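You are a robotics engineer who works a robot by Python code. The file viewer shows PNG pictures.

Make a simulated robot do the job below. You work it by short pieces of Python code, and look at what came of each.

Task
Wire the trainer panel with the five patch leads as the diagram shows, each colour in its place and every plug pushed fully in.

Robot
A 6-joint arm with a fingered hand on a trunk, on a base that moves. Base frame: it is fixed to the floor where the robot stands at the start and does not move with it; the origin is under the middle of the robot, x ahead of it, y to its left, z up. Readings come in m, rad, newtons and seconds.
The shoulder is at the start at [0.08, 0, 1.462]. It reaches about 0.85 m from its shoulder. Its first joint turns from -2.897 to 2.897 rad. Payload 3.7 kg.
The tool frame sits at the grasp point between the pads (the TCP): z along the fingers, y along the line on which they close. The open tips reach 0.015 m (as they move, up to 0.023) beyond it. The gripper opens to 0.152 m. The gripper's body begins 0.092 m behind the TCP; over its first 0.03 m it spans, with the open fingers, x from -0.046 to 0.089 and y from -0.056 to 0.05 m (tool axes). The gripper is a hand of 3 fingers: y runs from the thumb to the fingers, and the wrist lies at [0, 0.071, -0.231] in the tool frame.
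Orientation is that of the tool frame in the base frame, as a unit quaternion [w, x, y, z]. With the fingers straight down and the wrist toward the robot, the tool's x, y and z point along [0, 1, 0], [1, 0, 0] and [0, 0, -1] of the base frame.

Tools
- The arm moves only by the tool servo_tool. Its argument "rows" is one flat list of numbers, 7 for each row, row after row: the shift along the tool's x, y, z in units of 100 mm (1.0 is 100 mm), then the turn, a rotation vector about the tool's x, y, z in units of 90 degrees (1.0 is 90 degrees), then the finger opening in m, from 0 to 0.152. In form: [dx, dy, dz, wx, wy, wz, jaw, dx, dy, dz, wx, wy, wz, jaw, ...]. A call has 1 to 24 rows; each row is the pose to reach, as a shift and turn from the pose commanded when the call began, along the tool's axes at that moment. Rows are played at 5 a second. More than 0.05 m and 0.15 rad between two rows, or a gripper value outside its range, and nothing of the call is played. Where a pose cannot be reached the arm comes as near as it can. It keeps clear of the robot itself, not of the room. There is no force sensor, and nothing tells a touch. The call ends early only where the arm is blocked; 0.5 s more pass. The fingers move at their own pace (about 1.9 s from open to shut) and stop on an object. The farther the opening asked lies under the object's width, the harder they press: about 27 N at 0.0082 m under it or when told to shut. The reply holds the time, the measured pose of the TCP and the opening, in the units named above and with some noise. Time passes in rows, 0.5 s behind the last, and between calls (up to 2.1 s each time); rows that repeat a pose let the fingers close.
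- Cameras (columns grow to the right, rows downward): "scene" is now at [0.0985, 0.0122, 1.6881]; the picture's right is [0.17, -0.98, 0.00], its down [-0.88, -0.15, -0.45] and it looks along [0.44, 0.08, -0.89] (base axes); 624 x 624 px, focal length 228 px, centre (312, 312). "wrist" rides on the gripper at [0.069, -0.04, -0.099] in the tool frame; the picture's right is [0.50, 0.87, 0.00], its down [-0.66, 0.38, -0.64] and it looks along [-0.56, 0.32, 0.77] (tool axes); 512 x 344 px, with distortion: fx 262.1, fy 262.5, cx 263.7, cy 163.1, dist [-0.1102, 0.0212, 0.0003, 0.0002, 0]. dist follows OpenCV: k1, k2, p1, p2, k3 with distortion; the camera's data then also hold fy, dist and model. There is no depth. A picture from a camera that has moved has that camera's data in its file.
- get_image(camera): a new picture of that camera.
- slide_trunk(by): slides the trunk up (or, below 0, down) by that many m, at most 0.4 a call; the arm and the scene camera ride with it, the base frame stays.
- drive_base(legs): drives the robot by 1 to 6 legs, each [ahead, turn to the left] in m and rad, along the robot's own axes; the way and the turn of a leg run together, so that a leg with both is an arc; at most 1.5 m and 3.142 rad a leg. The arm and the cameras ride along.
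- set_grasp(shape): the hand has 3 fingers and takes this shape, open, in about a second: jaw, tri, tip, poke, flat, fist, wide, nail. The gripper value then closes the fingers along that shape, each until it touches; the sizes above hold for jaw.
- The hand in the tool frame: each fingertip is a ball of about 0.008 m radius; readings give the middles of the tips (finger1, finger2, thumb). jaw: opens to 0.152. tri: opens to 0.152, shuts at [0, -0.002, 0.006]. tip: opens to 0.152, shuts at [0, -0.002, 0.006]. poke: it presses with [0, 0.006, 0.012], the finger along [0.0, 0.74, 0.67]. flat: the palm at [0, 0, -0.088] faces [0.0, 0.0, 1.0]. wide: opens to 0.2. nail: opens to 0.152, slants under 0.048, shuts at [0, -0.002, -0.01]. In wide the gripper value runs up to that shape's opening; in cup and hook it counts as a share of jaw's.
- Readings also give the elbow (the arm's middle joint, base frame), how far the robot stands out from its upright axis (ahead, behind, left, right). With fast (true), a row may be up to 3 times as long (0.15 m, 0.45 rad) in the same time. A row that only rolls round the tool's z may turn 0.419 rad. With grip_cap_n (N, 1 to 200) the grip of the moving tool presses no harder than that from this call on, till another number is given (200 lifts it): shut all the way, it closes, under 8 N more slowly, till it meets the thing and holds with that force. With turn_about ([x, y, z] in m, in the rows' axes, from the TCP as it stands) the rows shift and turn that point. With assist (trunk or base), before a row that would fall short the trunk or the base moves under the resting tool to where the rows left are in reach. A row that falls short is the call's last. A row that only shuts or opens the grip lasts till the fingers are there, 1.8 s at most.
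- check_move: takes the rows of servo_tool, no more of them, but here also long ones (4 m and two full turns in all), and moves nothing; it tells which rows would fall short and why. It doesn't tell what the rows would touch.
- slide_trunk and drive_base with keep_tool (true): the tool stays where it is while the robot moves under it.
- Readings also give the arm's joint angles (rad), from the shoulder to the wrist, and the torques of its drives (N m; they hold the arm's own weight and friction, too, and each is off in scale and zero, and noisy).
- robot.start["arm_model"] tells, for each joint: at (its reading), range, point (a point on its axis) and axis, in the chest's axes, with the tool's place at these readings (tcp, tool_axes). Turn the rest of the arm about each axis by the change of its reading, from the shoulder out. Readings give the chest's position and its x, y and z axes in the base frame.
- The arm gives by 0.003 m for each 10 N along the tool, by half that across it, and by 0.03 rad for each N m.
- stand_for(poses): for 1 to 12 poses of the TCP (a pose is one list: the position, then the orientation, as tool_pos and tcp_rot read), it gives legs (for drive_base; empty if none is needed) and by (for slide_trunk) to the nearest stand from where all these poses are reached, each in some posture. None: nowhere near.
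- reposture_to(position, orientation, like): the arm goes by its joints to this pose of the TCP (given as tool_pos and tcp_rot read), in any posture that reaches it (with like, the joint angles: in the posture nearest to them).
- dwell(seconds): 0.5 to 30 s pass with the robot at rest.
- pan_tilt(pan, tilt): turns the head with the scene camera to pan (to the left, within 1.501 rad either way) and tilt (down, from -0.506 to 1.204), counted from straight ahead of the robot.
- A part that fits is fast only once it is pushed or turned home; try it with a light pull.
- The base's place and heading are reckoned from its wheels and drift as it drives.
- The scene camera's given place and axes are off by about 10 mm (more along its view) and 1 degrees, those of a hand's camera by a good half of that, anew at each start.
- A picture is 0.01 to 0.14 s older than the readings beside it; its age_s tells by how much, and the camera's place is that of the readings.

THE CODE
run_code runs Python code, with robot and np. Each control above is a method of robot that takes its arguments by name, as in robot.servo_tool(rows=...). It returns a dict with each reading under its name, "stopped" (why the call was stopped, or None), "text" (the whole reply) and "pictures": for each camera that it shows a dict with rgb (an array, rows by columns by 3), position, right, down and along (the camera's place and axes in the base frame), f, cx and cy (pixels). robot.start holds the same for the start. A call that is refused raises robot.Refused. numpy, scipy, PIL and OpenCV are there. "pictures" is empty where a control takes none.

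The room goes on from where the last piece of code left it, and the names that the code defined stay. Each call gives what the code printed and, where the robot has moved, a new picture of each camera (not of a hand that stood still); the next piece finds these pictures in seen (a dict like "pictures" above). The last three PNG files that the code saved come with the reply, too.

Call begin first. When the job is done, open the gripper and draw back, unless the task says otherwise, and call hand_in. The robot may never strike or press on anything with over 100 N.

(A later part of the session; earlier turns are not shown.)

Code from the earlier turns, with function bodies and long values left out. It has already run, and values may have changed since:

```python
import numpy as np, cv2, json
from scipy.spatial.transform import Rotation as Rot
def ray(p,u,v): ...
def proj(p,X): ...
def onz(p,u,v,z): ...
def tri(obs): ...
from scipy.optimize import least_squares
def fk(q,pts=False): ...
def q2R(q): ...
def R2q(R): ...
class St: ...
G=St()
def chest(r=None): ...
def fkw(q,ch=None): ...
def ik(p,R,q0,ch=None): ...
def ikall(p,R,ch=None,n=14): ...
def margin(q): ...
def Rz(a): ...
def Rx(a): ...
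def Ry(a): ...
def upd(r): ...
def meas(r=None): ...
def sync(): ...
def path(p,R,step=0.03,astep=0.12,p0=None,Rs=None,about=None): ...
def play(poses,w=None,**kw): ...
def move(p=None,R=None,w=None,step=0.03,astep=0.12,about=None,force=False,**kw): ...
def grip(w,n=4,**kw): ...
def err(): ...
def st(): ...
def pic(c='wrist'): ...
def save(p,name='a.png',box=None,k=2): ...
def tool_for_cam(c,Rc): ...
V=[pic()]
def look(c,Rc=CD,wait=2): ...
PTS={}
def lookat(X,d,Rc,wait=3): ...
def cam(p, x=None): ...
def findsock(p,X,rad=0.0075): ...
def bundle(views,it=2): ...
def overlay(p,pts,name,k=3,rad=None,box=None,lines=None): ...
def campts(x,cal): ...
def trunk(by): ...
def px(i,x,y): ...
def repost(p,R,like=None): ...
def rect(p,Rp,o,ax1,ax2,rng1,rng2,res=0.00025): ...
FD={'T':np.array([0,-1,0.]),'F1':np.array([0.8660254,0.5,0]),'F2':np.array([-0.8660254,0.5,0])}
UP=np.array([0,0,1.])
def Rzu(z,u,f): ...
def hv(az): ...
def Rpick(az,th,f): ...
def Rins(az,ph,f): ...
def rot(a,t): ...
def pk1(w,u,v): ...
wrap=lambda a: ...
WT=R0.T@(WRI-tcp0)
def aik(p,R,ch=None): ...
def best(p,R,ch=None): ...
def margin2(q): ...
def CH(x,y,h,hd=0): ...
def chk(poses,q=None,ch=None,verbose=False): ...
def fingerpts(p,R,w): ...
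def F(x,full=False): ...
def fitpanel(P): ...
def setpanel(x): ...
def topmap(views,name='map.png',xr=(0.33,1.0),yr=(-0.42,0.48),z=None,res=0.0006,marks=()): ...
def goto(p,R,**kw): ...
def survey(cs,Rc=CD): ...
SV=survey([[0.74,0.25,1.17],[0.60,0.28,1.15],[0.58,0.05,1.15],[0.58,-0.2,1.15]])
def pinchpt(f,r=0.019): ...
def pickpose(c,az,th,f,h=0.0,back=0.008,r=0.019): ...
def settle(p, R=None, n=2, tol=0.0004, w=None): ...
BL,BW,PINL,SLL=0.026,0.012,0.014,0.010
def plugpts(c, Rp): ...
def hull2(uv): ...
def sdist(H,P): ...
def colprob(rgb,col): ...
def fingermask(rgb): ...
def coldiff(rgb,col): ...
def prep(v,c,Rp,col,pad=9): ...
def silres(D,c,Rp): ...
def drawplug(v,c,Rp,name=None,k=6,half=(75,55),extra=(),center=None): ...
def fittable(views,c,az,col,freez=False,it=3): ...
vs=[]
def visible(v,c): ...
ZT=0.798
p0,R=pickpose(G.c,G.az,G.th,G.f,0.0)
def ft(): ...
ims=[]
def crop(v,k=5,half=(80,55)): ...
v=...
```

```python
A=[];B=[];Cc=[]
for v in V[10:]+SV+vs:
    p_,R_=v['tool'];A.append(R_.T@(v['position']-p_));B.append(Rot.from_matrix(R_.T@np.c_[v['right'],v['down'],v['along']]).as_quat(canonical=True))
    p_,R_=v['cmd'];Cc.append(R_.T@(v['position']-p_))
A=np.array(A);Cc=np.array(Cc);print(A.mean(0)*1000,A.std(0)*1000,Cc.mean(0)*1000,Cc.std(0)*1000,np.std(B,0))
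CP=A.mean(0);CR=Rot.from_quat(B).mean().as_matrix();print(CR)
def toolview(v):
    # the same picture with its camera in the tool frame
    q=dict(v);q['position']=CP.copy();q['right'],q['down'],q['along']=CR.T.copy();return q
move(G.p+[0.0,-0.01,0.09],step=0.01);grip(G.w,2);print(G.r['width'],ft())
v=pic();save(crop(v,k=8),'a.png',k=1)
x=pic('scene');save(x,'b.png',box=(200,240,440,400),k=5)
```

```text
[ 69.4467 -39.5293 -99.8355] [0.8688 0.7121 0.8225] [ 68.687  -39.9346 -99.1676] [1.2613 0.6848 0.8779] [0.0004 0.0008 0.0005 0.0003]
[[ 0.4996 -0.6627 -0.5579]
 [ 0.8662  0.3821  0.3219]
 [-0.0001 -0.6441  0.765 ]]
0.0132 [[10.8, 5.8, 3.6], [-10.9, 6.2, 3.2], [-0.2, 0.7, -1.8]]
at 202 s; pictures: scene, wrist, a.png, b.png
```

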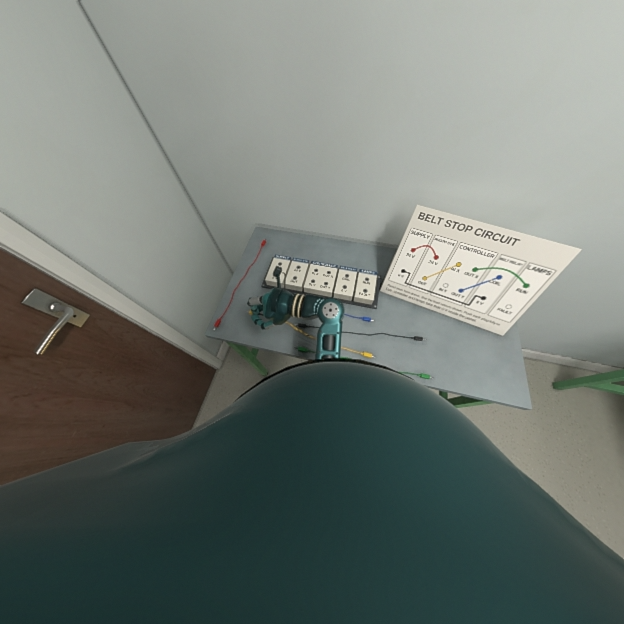

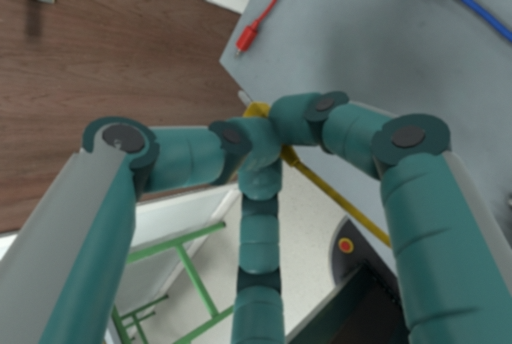

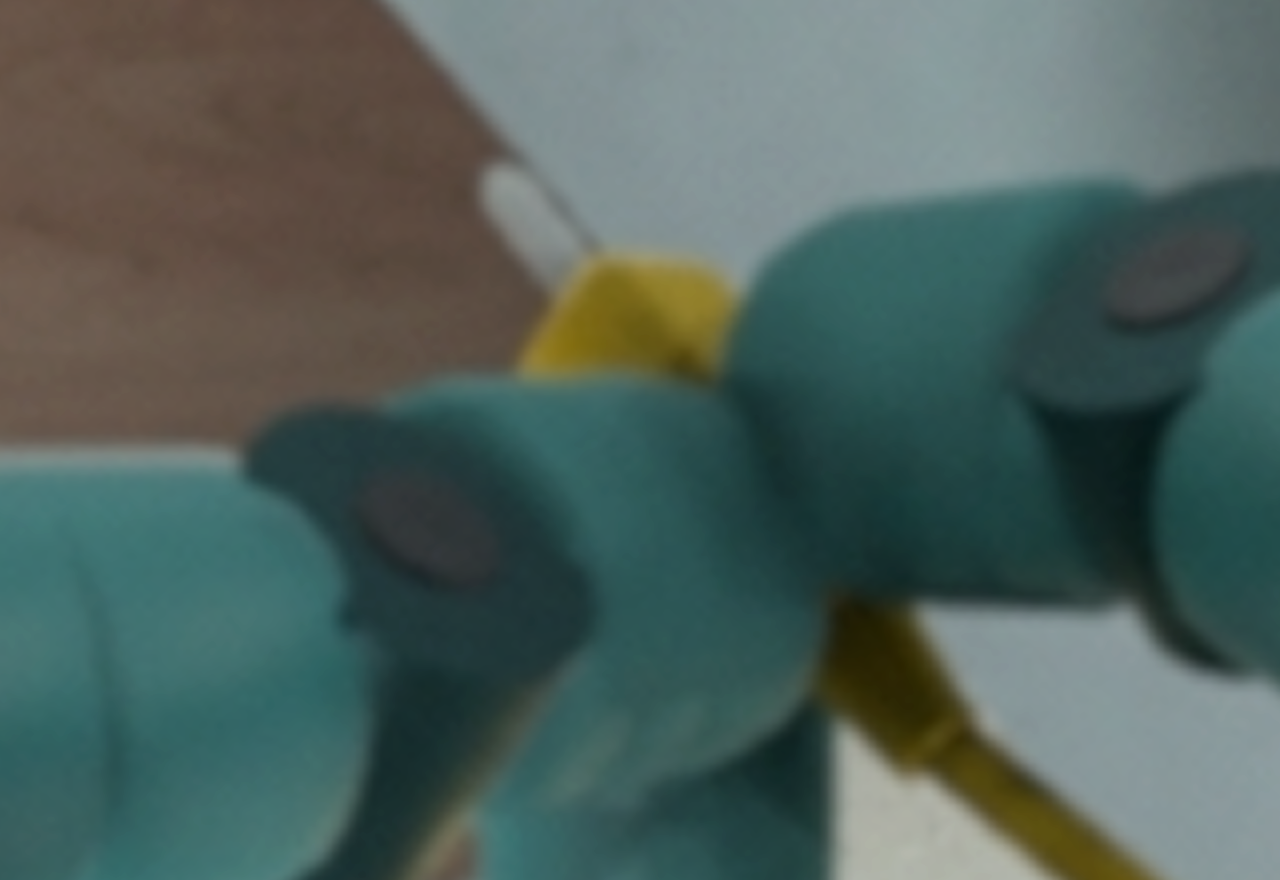

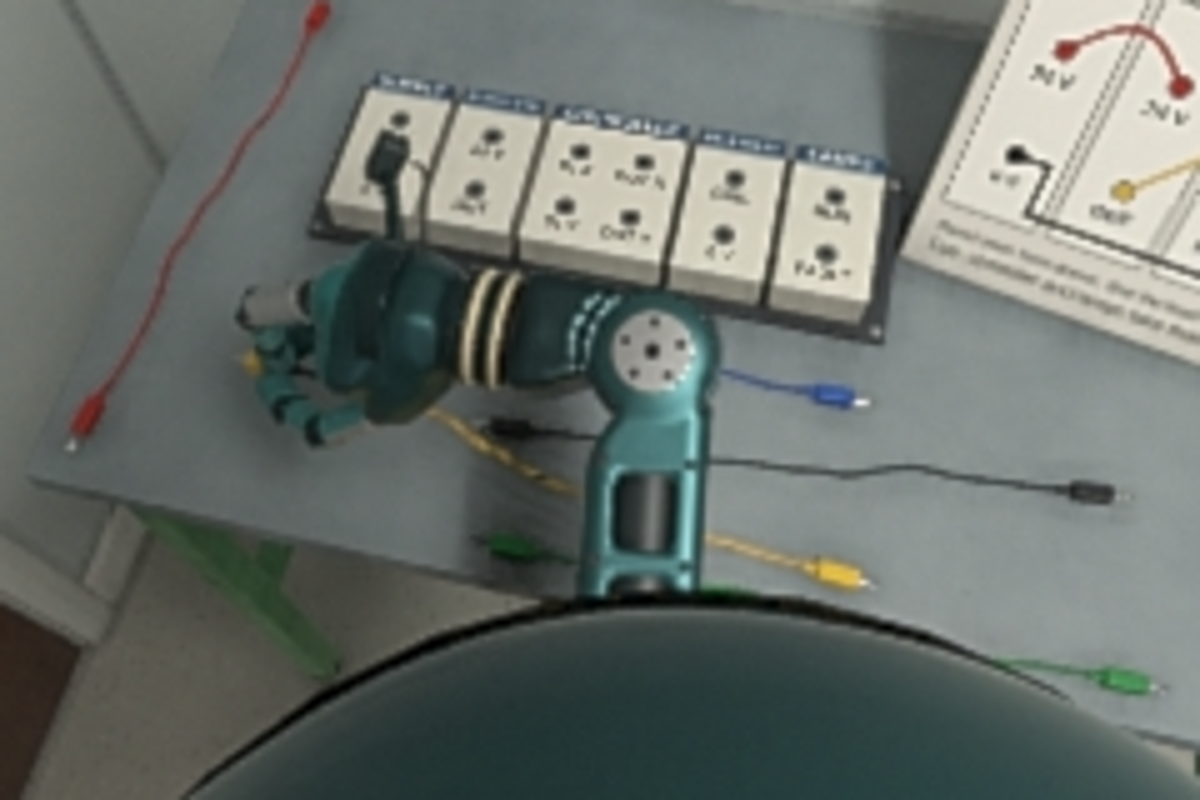

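```python
CP=np.array([0.0693,-0.04,-0.0993])
def unbox(x,y,box=None):
    u0,v0,k=box or G.lastbox;return np.array([u0+(x+0.5)/k-0.5,v0+(y+0.5)/k-0.5])
def handpose(x,f):
    # x: lateral, along u, along z (mm), pitch from z towards u, yaw, roll (deg)
    u=FD[f];z=np.array([0,0,1.]);s_=np.cross(u,z)
    t=np.radians(x[3]);a=np.cos(t)*z+np.sin(t)*u;n=np.cos(t)*u-np.sin(t)*z
    Rp=np.c_[a,np.cross(n,a),n]@Rz(x[4])@Rx(x[5])
    return (x[0]*s_+x[1]*u+x[2]*z)*1e-3,Rp
def fithand(v,col,x0,f,tip=None,slv=None,it=3):
    tv=toolview(v);x=np.array(x0,float);cv=cam(tv)
    for i in range(it):
        D=prep(tv,*handpose(x,f),col,pad=10 if i==0 else 6) if col!='k' else None
        def F(y):
            c,Rp=handpose(y,f);s_=np.cross(FD[f],[0,0,1.])
            r=[silres(D,c,Rp)*0.7] if D else []
            r.append([((c-0.008*Rp[:,0])@s_)/0.0004,y[4]/2,y[5]/4,(y[3]-x0[3])/15])
            if tip is not None: r.append((proj(cv,c+Rp[:,0]*(BL/2+PINL-0.002))[0]-tip)/0.3)
            if slv is not None: r.append((proj(cv,c-Rp[:,0]*(BL/2+SLL))[0]-slv)/0.5)
            return np.concatenate(r)
        o=least_squares(F,x,jac='3-point',loss='soft_l1',f_scale=0.5 if D else 5);x=o.x
    return x
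crop(v,k=8)
tip=unbox(508,190);slv=unbox(938,742)
G.x=fithand(v,'y',[0,-7,15,40,0,0],'T',tip,slv);print(G.x)
c,Rp=handpose(G.x,'T');print('tip',c+Rp[:,0]*0.027,'axis',Rp[:,0])
drawplug(toolview(v),c,Rp,'a.png',k=8,half=(60,50))
for pos in [(0.52,0.30),(0.52,0.1),(0.52,-0.1),(0.52,-0.25)]:
  for th in [40,50]:
    o={}
    for f in FD:
        ok=[az for az in range(-180,181,10) if any(best(*pickpose(pos,az,th,f),CH(bx,0,h))[1]>0.08 for h in [1.2,1.28,1.36] for bx in [0.1])]
        o[f]=(ok[0],ok[-1],len(ok)) if ok else None
    print(pos,th,o)
```

```text
[ 2.4985 -5.0519 19.8137 40.582  -0.4083  1.0734]
tip [-0.0023 -0.0125  0.0403] axis [ 0.0071 -0.6505  0.7595]
(0.52, 0.3) 40 {'T': (-40, 130, 18), 'F1': (-120, 110, 22), 'F2': (-180, 180, 22)}
(0.52, 0.3) 50 {'T': (-40, 120, 17), 'F1': (-100, 100, 18), 'F2': (-180, 180, 20)}
(0.52, 0.1) 40 {'T': (-60, 90, 16), 'F1': (-180, 180, 25), 'F2': (-180, 180, 25)}
(0.52, 0.1) 50 {'T': (-50, 90, 15), 'F1': (-160, 40, 21), 'F2': (-180, 180, 22)}
(0.52, -0.1) 40 {'T': (-90, 60, 16), 'F1': (-180, 180, 25), 'F2': (-180, 180, 25)}
(0.52, -0.1) 50 {'T': (-90, 50, 15), 'F1': (-180, 180, 22), 'F2': (-40, 160, 21)}
(0.52, -0.25) 40 {'T': (-110, 40, 16), 'F1': (-180, 180, 20), 'F2': (-60, 130, 19)}
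(0.52, -0.25) 50 {'T': (-110, 40, 16), 'F1': (-180, 180, 21), 'F2': (-70, 120, 19)}
at 202 s; pictures: a.png
```

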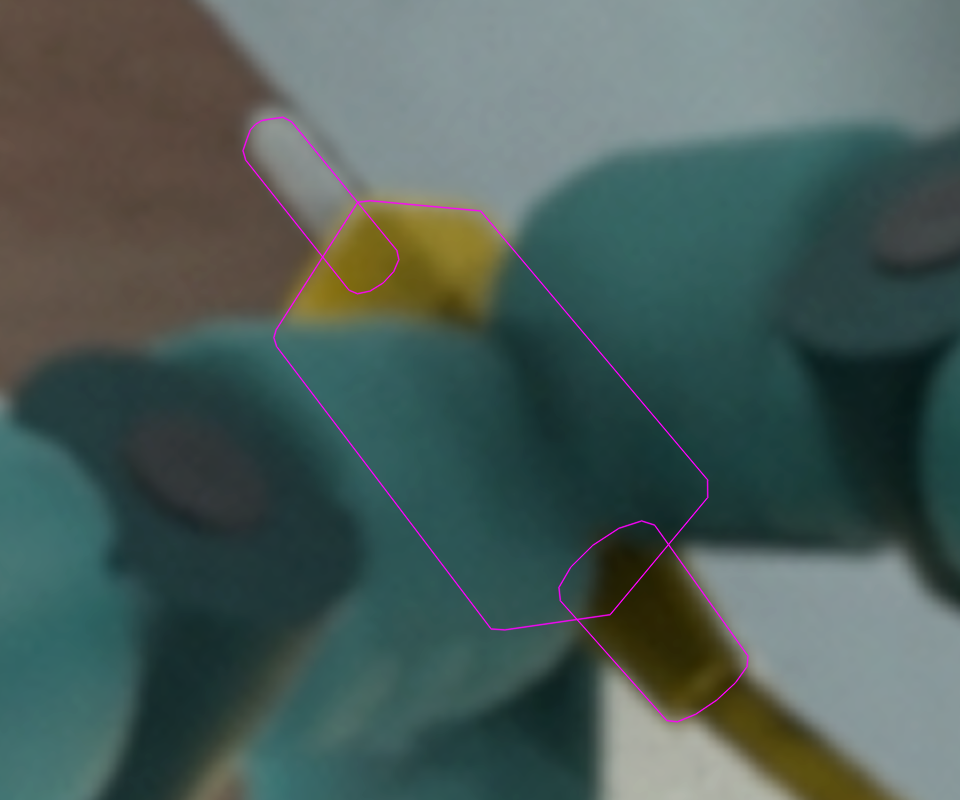

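```python
def fithand(v,col,x0,f,tip=None,slv=None,it=3,lat=0.0):
    tv=toolview(v);x=np.array(x0,float);cv=cam(tv)
    for i in range(it):
        D=prep(tv,*handpose(x,f),col,pad=10 if i==0 else 6) if col!='k' else None
        def F(y):
            c,Rp=handpose(y,f);s_=np.cross(FD[f],[0,0,1.])
            r=[np.tanh(silres(D,c,Rp)*2)*0.25] if D else []
            r.append([((c-0.008*Rp[:,0])@s_-lat)/0.0002,y[4]/1.0,y[5]/3,(y[3]-x0[3])/15])
            if tip is not None: r.append((proj(cv,c+Rp[:,0]*(BL/2+PINL-0.002))[0]-tip)/0.3)
            if slv is not None: r.append((proj(cv,c-Rp[:,0]*(BL/2+SLL))[0]-slv)/0.7)
            return np.concatenate(r)
        o=least_squares(F,x,jac='3-point');x=o.x
    return x
G.x=fithand(v,'y',[0,-7,15,40,0,0],'T',tip,slv);print(G.x)
c,Rp=handpose(G.x,'T');print('tip',c+Rp[:,0]*0.027,'axis',Rp[:,0])
drawplug(toolview(v),c,Rp,'a.png',k=8,half=(60,50))
def inspose(X,az,h=0.0,x=None,f=None):
    # tool pose with the pin pointing down, its tip h above X, the hand leaning towards az
    c,Rp=handpose(G.x if x is None else x,f or G.f)
    l=hv(az);Rw=np.c_[-UP,np.cross(l,-UP),l];R=Rw@Rp.T
    return np.array(X)+[0,0,h]-R@(c+Rp[:,0]*(BL/2+PINL)),R
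for h in [1.26,1.32,1.38,1.44]:
    print(h,[(az,round(float(min(best(*inspose(PTS['INX'],az,hh),CH(0.1,0,h))[1] for hh in(-0.014,0.05))),2)) for az in range(90,271,15)])
```

```text
[ 0.0114 -3.4385 16.3888 38.6232 -0.0544  0.0435]
tip [ 0.     -0.0134  0.0375] axis [ 0.001  -0.6242  0.7813]
1.26 [(90, -9.0), (105, 0.09), (120, -0.03), (135, -0.13), (150, -0.21), (165, -0.26), (180, -0.29), (195, -0.3), (210, -0.28), (225, -0.24), (240, -0.18), (255, -0.09), (270, 0.02)]
1.32 [(90, -9.0), (105, -0.1), (120, 0.14), (135, 0.04), (150, -0.03), (165, -0.09), (180, -0.12), (195, -0.12), (210, -0.11), (225, -0.07), (240, -0.0), (255, 0.08), (270, 0.2)]
1.38 [(90, -9.0), (105, -9.0), (120, -9.0), (135, 0.24), (150, 0.16), (165, 0.11), (180, 0.08), (195, 0.07), (210, 0.09), (225, 0.13), (240, 0.19), (255, 0.2), (270, -9.0)]
1.44 [(90, -9.0), (105, -9.0), (120, -9.0), (135, -9.0), (150, 0.12), (165, 0.32), (180, 0.29), (195, 0.28), (210, 0.3), (225, 0.26), (240, -0.1), (255, -9.0), (270, -9.0)]
at 202 s; pictures: a.png
```

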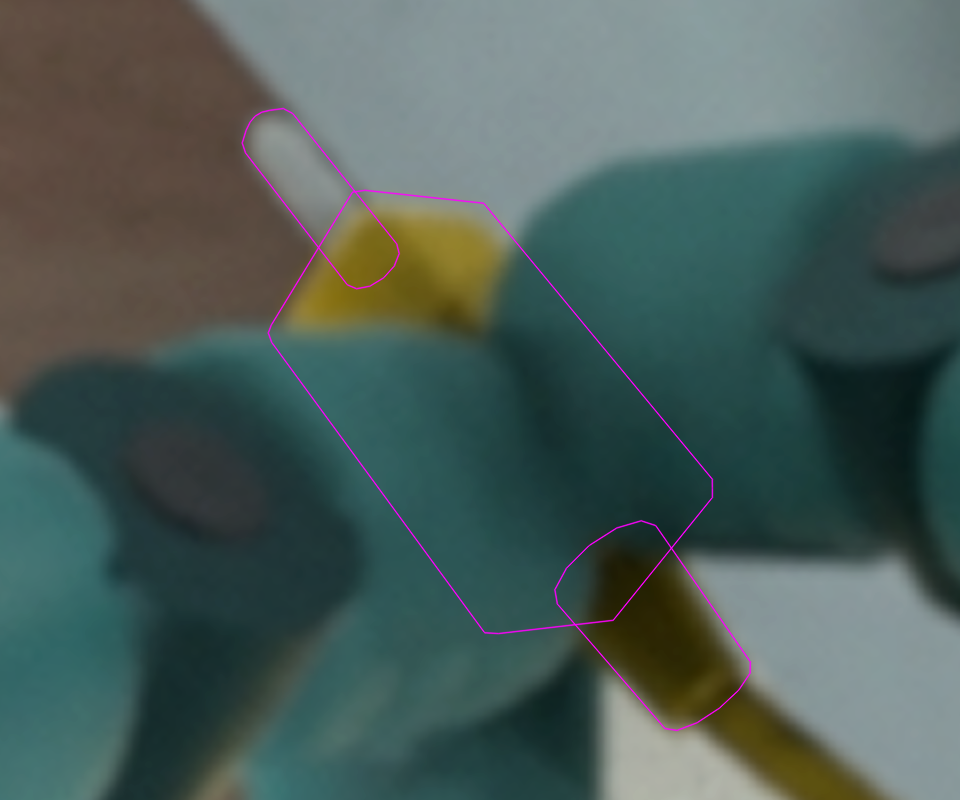

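```python
move(G.p+[0.0,-0.03,0.05],step=0.015)
trunk(0.11)
print(chk(path(np.array([0.50,0.12,1.22]),G.R)))
move([0.49,0.14,1.10],step=0.015)
move([0.52,0.16,1.22],step=0.012);upd(robot.dwell(seconds=1.5));print(G.r['width'],ft())
def scn(name='b.png',box=None,k=4,c=None,half=(130,95)):
    x=pic('scene')
    if box is None:
        u,v=proj(x,np.array([0.65,0.1,0.85]) if c is None else c)[0].astype(int);box=(max(0,u-half[0]),max(0,v-half[1]),u+half[0],v+half[1])
    save(x,name,box=box,k=k);return x
x=scn()
```

```text
t 205.5 pos [0.4775 0.2207 0.9844] err mm [-0.7  1.3 -1.3] deg [-0.3   0.13 -0.03] w 0.013 q [0.007, -0.042, 0.0, 1.712, 1.564, -1.524, 1.672] chest [0.1014, -0.0003, 1.4302]
(0, np.float64(0.2884282366459605), np.float64(0.09946965759539594), array([ 0.3209,  0.3309,  0.    ,  2.2031,  1.7897, -1.7187,  2.5487]))
0.0134 [[10.8, 5.8, 3.6], [-10.9, 6.2, 3.2], [-0.2, -0.5, -2.3]]
at 213 s; pictures: scene, wrist, b.png
```

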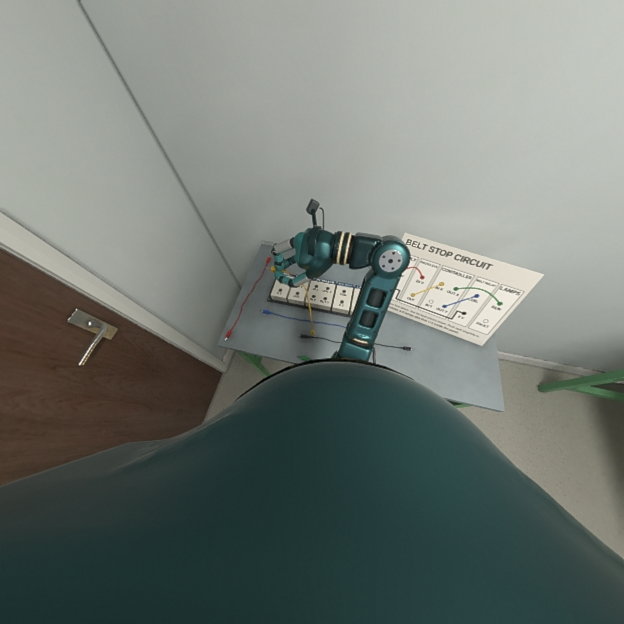

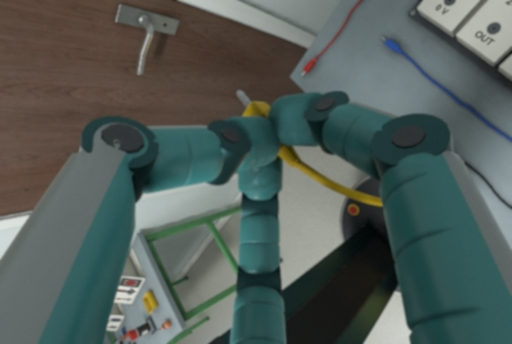

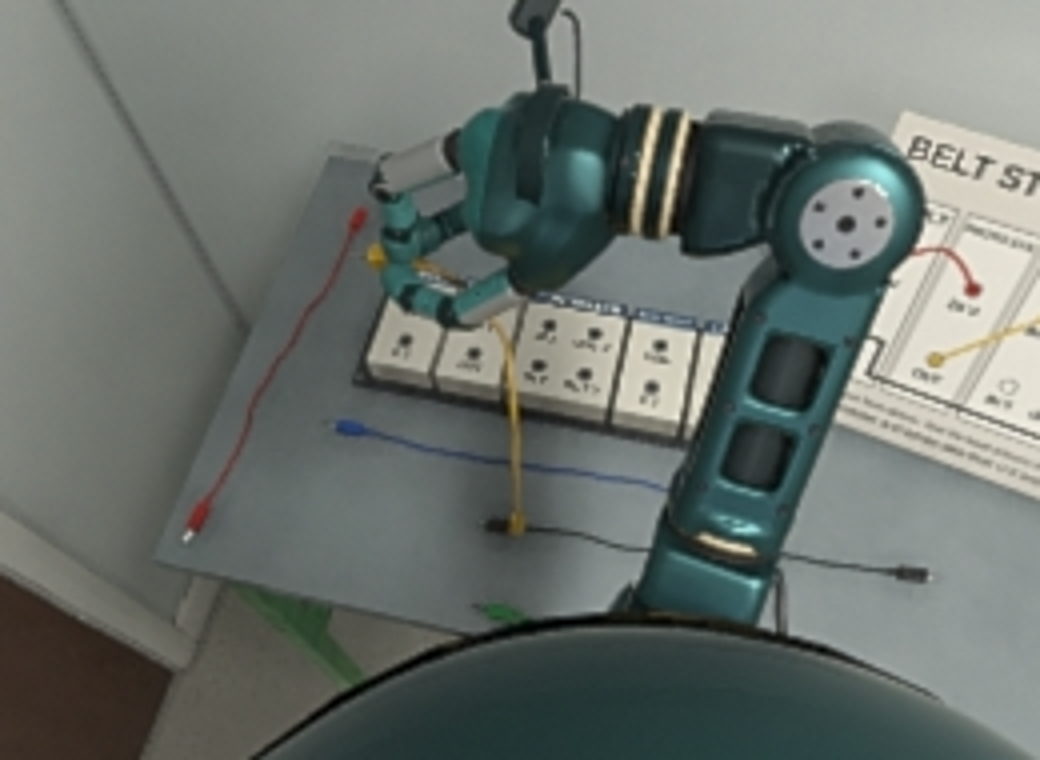

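```python
def oripose(az,el,x=None,f=None):
    # tool orientation: pin points to azimuth az, el degrees below the horizontal (90 = down); third finger on top/outside
    c,Rp=handpose(G.x if x is None else x,f or G.f)
    t=np.radians(el);a=np.cos(t)*hv(az)-np.sin(t)*UP;n=np.sin(t)*hv(az)+np.cos(t)*UP
    return np.c_[a,np.cross(n,a),n]@Rp.T
def wpath(wps,step=0.02,astep=0.1):
    out=[];p0,R0_=G.p,G.R
    for p,R in wps:
        out+=path(np.array(p,float),R,step,astep,p0=p0,Rs=R0_);p0,R0_=np.array(p,float),R
    return out
def run(wps,step=0.02,astep=0.1,dry=False,**kw):
    ps=wpath(wps,step,astep);e,mm,j,q=chk(ps)
    print('n',len(ps),'margin',round(mm,2),'jump',round(j,2),q.round(2))
    if dry: return
    if e or j>0.8: raise Exception('path fails')
    return play(ps,**kw)
trunk(0.04)
wps=[([0.55,0.18,1.19],oripose(90,45)),([0.58,0.17,1.13],oripose(100,85)),([0.66,0.17,1.10],oripose(135,90)),([0.73,0.17,1.10],oripose(165,90)),([0.74,0.18,1.10],oripose(195,90)),([0.70,0.2,1.10],oripose(230,90)),([0.62,0.24,1.11],oripose(265,80))]
for p,R in wps: print(best(np.array(p),R))
run(wps,dry=True)
```

```text
t 216.9 pos [0.5201 0.1604 1.2183] err mm [ 0.1  0.4 -1.7] deg [-0.3   0.13 -0.03] w 0.0134 q [0.187, 0.269, 0.0, 2.1, 1.665, -1.665, 2.372] chest [0.1017, -0.0006, 1.4714]
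(array([-0.2258,  0.5741,  0.    ,  2.0338,  0.9635, -2.1081,  2.5263]), np.float64(-0.10092747780318145))
(array([-0.5523,  0.6401,  0.    ,  1.6342,  0.131 , -2.2296,  2.0311]), np.float64(-0.22249783839965032))
(array([-0.5113,  0.6483,  0.    ,  1.4595,  0.0265, -2.115 ,  1.3103]), np.float64(-0.10785894148820274))
(array([-0.3961,  0.7222,  0.    ,  1.3127,  0.0155, -2.0544,  0.665 ]), np.float64(-0.04725095767881493))
(array([-0.3219,  0.7118,  0.    ,  1.3337,  0.0003, -2.0694,  0.0602]), np.float64(-0.06229621838140531))
(array([-0.2799,  0.6572,  0.    ,  1.4422, -0.0169, -2.1186, -0.6014]), np.float64(-0.11144981036239132))
(array([-0.4169,  0.6711,  0.    ,  1.5062, -0.2267, -2.2606, -1.2041]), np.float64(-0.2535060399300004))
n 49 margin -0.25 jump 0.11 [-0.42  0.67  0.    1.51 -0.23 -2.26 -1.2 ]
at 217 s; pictures: scene, wrist
```

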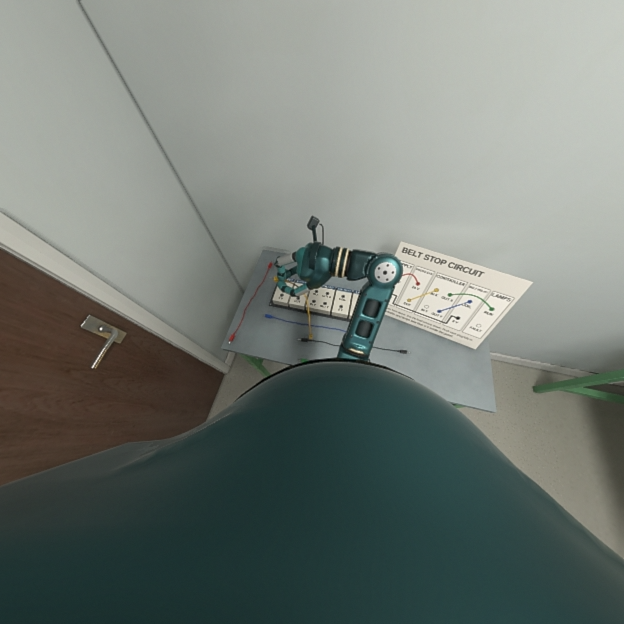

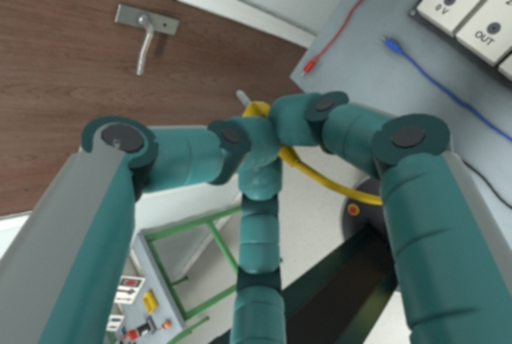

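```python
def bywrist(wp,R): return (np.array(wp)-R@WT,R)
Wp=np.array([0.70,0.16,1.325])
wps=[bywrist([0.62,0.06,1.33],oripose(90,15)),bywrist([0.69,0.12,1.34],oripose(95,55))]+[bywrist(Wp,oripose(a,e)) for a,e in [(105,85),(135,90),(165,90),(195,90),(230,90),(262,80)]]+[bywrist([0.66,0.27,1.33],oripose(275,45)),bywrist([0.55,0.38,1.32],oripose(290,5))]
for p,R in wps: print(p,best(np.array(p),R))
run(wps,dry=True)
```

```text
[0.6198 0.2537 1.1862] (array([-0.1371,  0.5631,  0.    ,  1.6491,  1.2992, -1.6057,  2.2232]), np.float64(0.4014690652399371))
[0.685  0.1757 1.1054] (array([-0.2326,  0.8066,  0.    ,  1.2031,  0.6541, -1.8388,  1.9504]), np.float64(0.16829429178508493))
[0.7177 0.0935 1.0938] (array([-0.3001,  0.8674,  0.    ,  1.018 ,  0.1166, -1.8799,  1.6448]), np.float64(0.12722992346432482))
[0.7626 0.0971 1.1007] (array([-0.3001,  0.8674,  0.    ,  1.018 ,  0.0218, -1.8972,  1.0923]), np.float64(0.1098824164509733))
[0.7857 0.1369 1.1007] (array([-0.3001,  0.8674,  0.    ,  1.018 ,  0.0125, -1.9061,  0.5658]), np.float64(0.1010313207886071))
[0.7857 0.1828 1.1007] (array([-0.3001,  0.8674,  0.    ,  1.018 , -0.0003, -1.9093,  0.0382]), np.float64(0.09778856822042359))
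[0.7572 0.2279 1.1007] (array([-0.3001,  0.8674,  0.    ,  1.018 , -0.0149, -1.905 , -0.5773]), np.float64(0.10217782296155287))
[0.7069 0.2079 1.0887] (array([-0.3001,  0.8674,  0.    ,  1.018 , -0.195 , -1.9632, -1.1989]), np.float64(0.04395471768694881))
[0.6685 0.1745 1.1087] (array([-0.5144,  0.9001,  0.    ,  0.9685, -0.8565, -2.0813, -1.5012]), np.float64(-0.07418557607677201))
[0.6239 0.1774 1.2121] (array([-0.8013,  0.8133,  0.    ,  1.1107, -1.6726, -2.0161, -1.933 ]), np.float64(-0.00900329074367523))
n 68 margin -0.1 jump 0.11 [-0.8   0.81  0.    1.11 -1.67 -2.02 -1.93]
at 217 s; pictures: none, as the robot has not moved
```

```python
for P in [(0.55,0.24,1.15),(0.55,0.22,1.08),(0.58,0.18,1.02),(0.64,0.14,0.97)]:
    print(P)
    for el in [0,20,40,60,80]:
        print('  ',el,[(az,round(float(best(np.array(P),oripose(az,el))[1]),2)) for az in [240,255,270,285,300,315]])
```

```text
(0.55, 0.24, 1.15)
   0 [(240, -9.0), (255, -9.0), (270, -9.0), (285, -0.28), (300, -0.06), (315, 0.16)]
   20 [(240, -9.0), (255, -9.0), (270, -0.43), (285, -0.27), (300, -0.09), (315, 0.09)]
   40 [(240, -0.72), (255, -0.6), (270, -0.47), (285, -0.32), (300, -0.18), (315, -0.05)]
   60 [(240, -0.73), (255, -0.63), (270, -0.52), (285, -0.4), (300, -0.29), (315, -0.19)]
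   80 [(240, -0.64), (255, -0.58), (270, -0.51), (285, -0.43), (300, -0.34), (315, -0.26)]
(0.55, 0.22, 1.08)
   0 [(240, -9.0), (255, -9.0), (270, -9.0), (285, -9.0), (300, -0.06), (315, 0.16)]
   20 [(240, -9.0), (255, -9.0), (270, -0.33), (285, -0.21), (300, -0.04), (315, 0.15)]
   40 [(240, -0.58), (255, -0.49), (270, -0.37), (285, -0.23), (300, -0.08), (315, 0.07)]
   60 [(240, -0.58), (255, -0.48), (270, -0.37), (285, -0.26), (300, -0.14), (315, -0.03)]
   80 [(240, -0.44), (255, -0.38), (270, -0.31), (285, -0.23), (300, -0.16), (315, -0.08)]
(0.58, 0.18, 1.02)
   0 [(240, -9.0), (255, -9.0), (270, -9.0), (285, -9.0), (300, 0.05), (315, 0.27)]
   20 [(240, -9.0), (255, -9.0), (270, -9.0), (285, -0.05), (300, 0.11), (315, 0.31)]
   40 [(240, -0.33), (255, -0.27), (270, -0.17), (285, -0.04), (300, 0.11), (315, 0.27)]
   60 [(240, -0.35), (255, -0.26), (270, -0.15), (285, -0.04), (300, 0.08), (315, 0.19)]
   80 [(240, -0.2), (255, -0.14), (270, -0.07), (285, 0.01), (300, 0.08), (315, 0.15)]
(0.64, 0.14, 0.97)
   0 [(240, -9.0), (255, -9.0), (270, -9.0), (285, -9.0), (300, -9.0), (315, 0.25)]
   20 [(240, -9.0), (255, -9.0), (270, -9.0), (285, -9.0), (300, 0.35), (315, 0.54)]
   40 [(240, -9.0), (255, -9.0), (270, 0.11), (285, 0.24), (300, 0.37), (315, 0.53)]
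   60 [(240, -0.02), (255, 0.06), (270, 0.15), (285, 0.26), (300, 0.37), (315, 0.48)]
   80 [(240, 0.08), (255, 0.15), (270, 0.23), (285, 0.31), (300, 0.4), (315, 0.49)]
at 217 s; pictures: none, as the robot has not moved
```

```python
Wp=np.array([0.715,0.15,1.33])
wps=[bywrist([0.62,0.06,1.33],oripose(90,15)),bywrist([0.69,0.12,1.36],oripose(95,55))]+[bywrist(Wp,oripose(a,e)) for a,e in [(105,85),(135,90),(165,90),(195,90),(230,90),(270,88)]]+[bywrist([0.69,0.2,1.35],oripose(305,60)),([0.62,0.17,1.19],oripose(315,20)),([0.585,0.25,1.20],oripose(315,10))]
run(wps,dry=True)
run(wps,step=0.015,astep=0.08);upd(robot.dwell(seconds=2));print(G.r['width'],ft());x=scn()
```

```text
n 75 margin 0.1 jump 0.15 [-0.99  0.64  0.    1.49 -1.55 -1.83 -2.11]
n 90 margin 0.1 jump 0.13 [-0.99  0.64  0.    1.49 -1.55 -1.83 -2.11]
0.0134 [[10.8, 5.8, 3.6], [-10.9, 6.2, 3.2], [-0.1, 2.2, -2.9]]
at 240 s; pictures: scene, wrist, b.png
```

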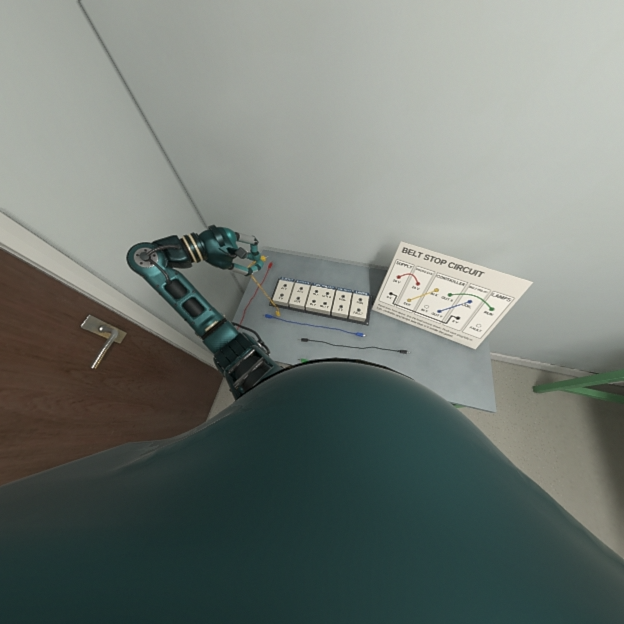

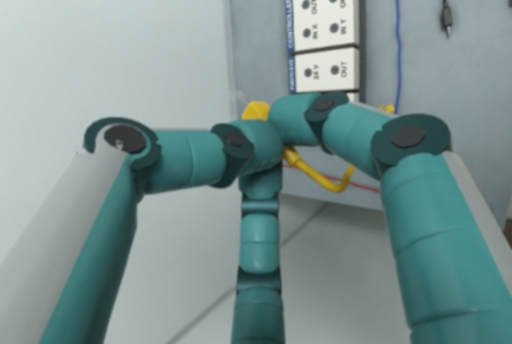

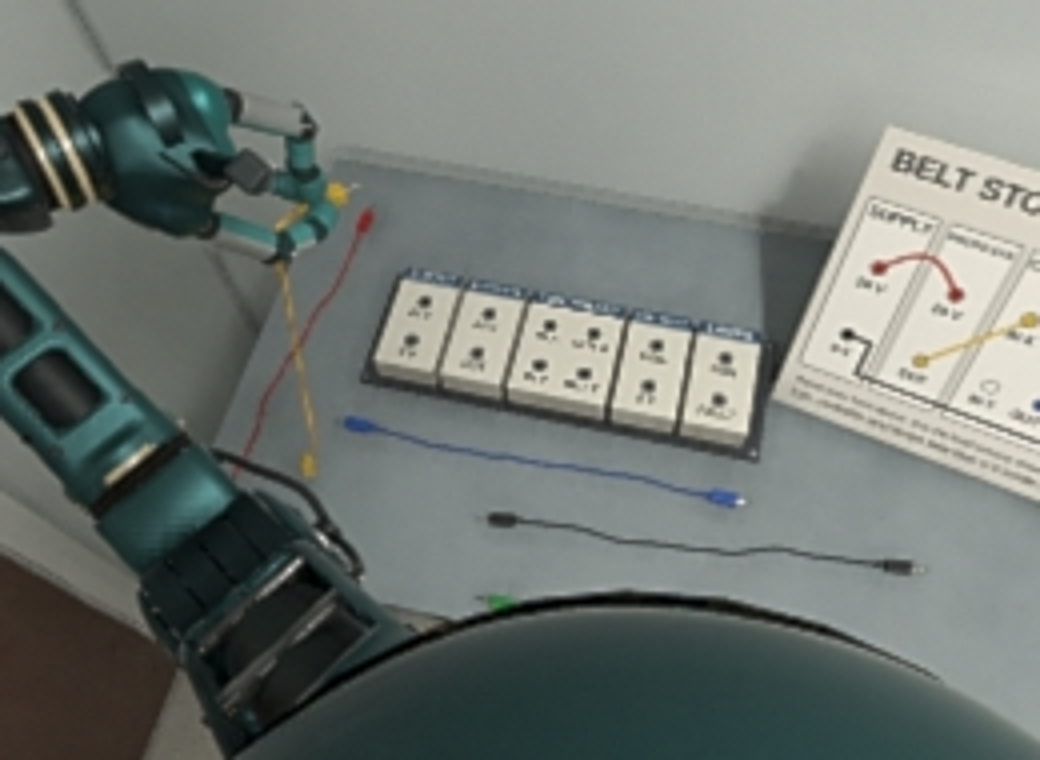

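```python
move([0.575,0.275,1.185],step=0.008)
upd(robot.dwell(seconds=3))
run([([0.575,0.272,1.155],G.R),([0.58,0.245,1.125],G.R),([0.59,0.20,1.085],G.R),([0.61,0.17,1.05],oripose(310,25))],step=0.008)
x=scn()
```

```text
n 25 margin 0.15 jump 0.04 [-0.74  0.45  0.    1.44 -1.19 -1.74 -1.84]
at 253 s; pictures: scene, wrist, b.png
```

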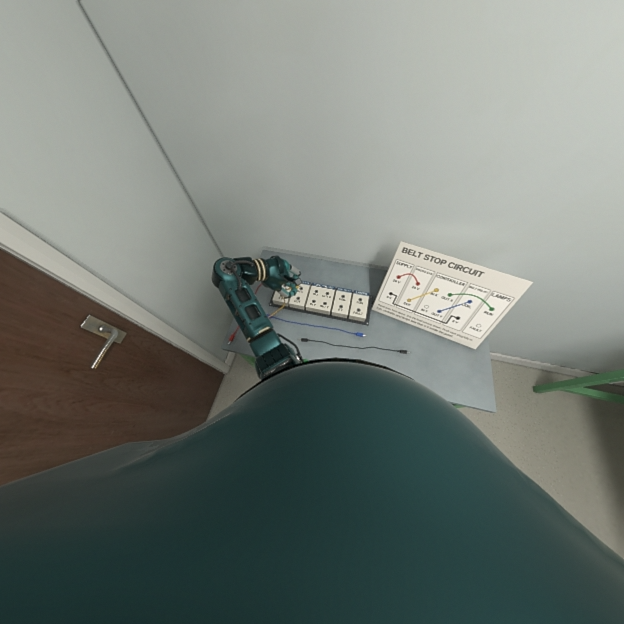

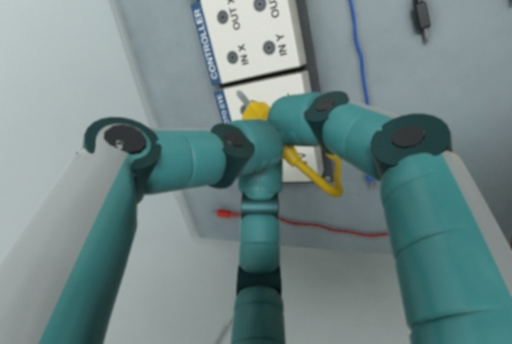

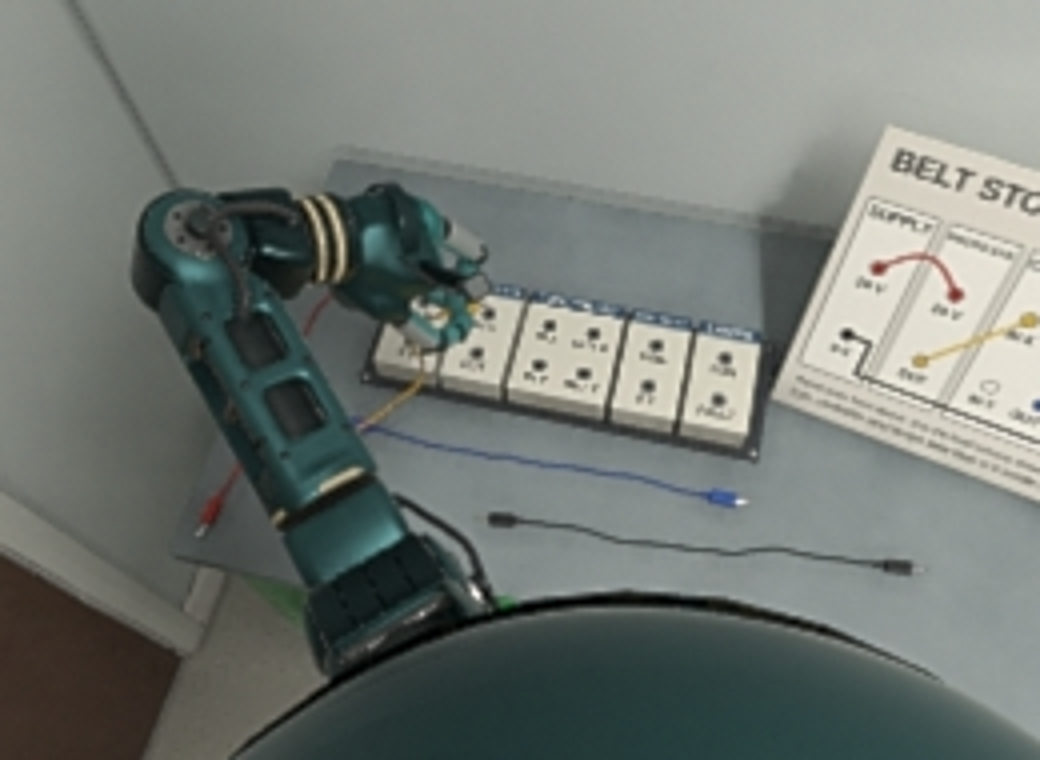

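```python
run([([0.635,0.15,0.99],oripose(295,50))],step=0.01,astep=0.08)
trunk(-0.11)
G.lean=255
p,R=inspose(PTS['INX'],G.lean,0.05)
run([(p,R)],step=0.01,astep=0.08);grip(G.w,3);st();print(ft())
v=pic();save(crop(v,k=7,half=(100,70)),'a.png',k=1);x=scn()
```

```text
n 7 margin 0.24 jump 0.07 [-0.48  0.56  0.    1.22 -0.74 -1.75 -1.67]
t 257.3 pos [0.6347 0.1505 0.9894] err mm [-0.3  0.5 -0.6] deg [ 0.11 -0.13 -0.11] w 0.0134 q [-0.478, 0.644, 0.0, 1.471, -0.808, -1.997, -1.922] chest [0.1008, 0.0002, 1.3642]
n 13 margin 0.01 jump 0.06 [-0.03  0.74  0.    1.04 -0.02 -1.78 -1.28]
t 261.5 pos [0.7226 0.1016 0.9284] err mm [ 0.6  0.3 -1.6] deg [-0.33  0.18  0.13] w 0.0135 q [-0.031, 0.735, 0.0, 1.035, -0.026, -1.778, -1.285] chest [0.1009, 0.0001, 1.3642]
[[10.8, 5.8, 3.6], [-10.9, 6.2, 3.2], [-0.1, 2.2, -2.9]]
at 261 s; pictures: scene, wrist, a.png, b.png
```

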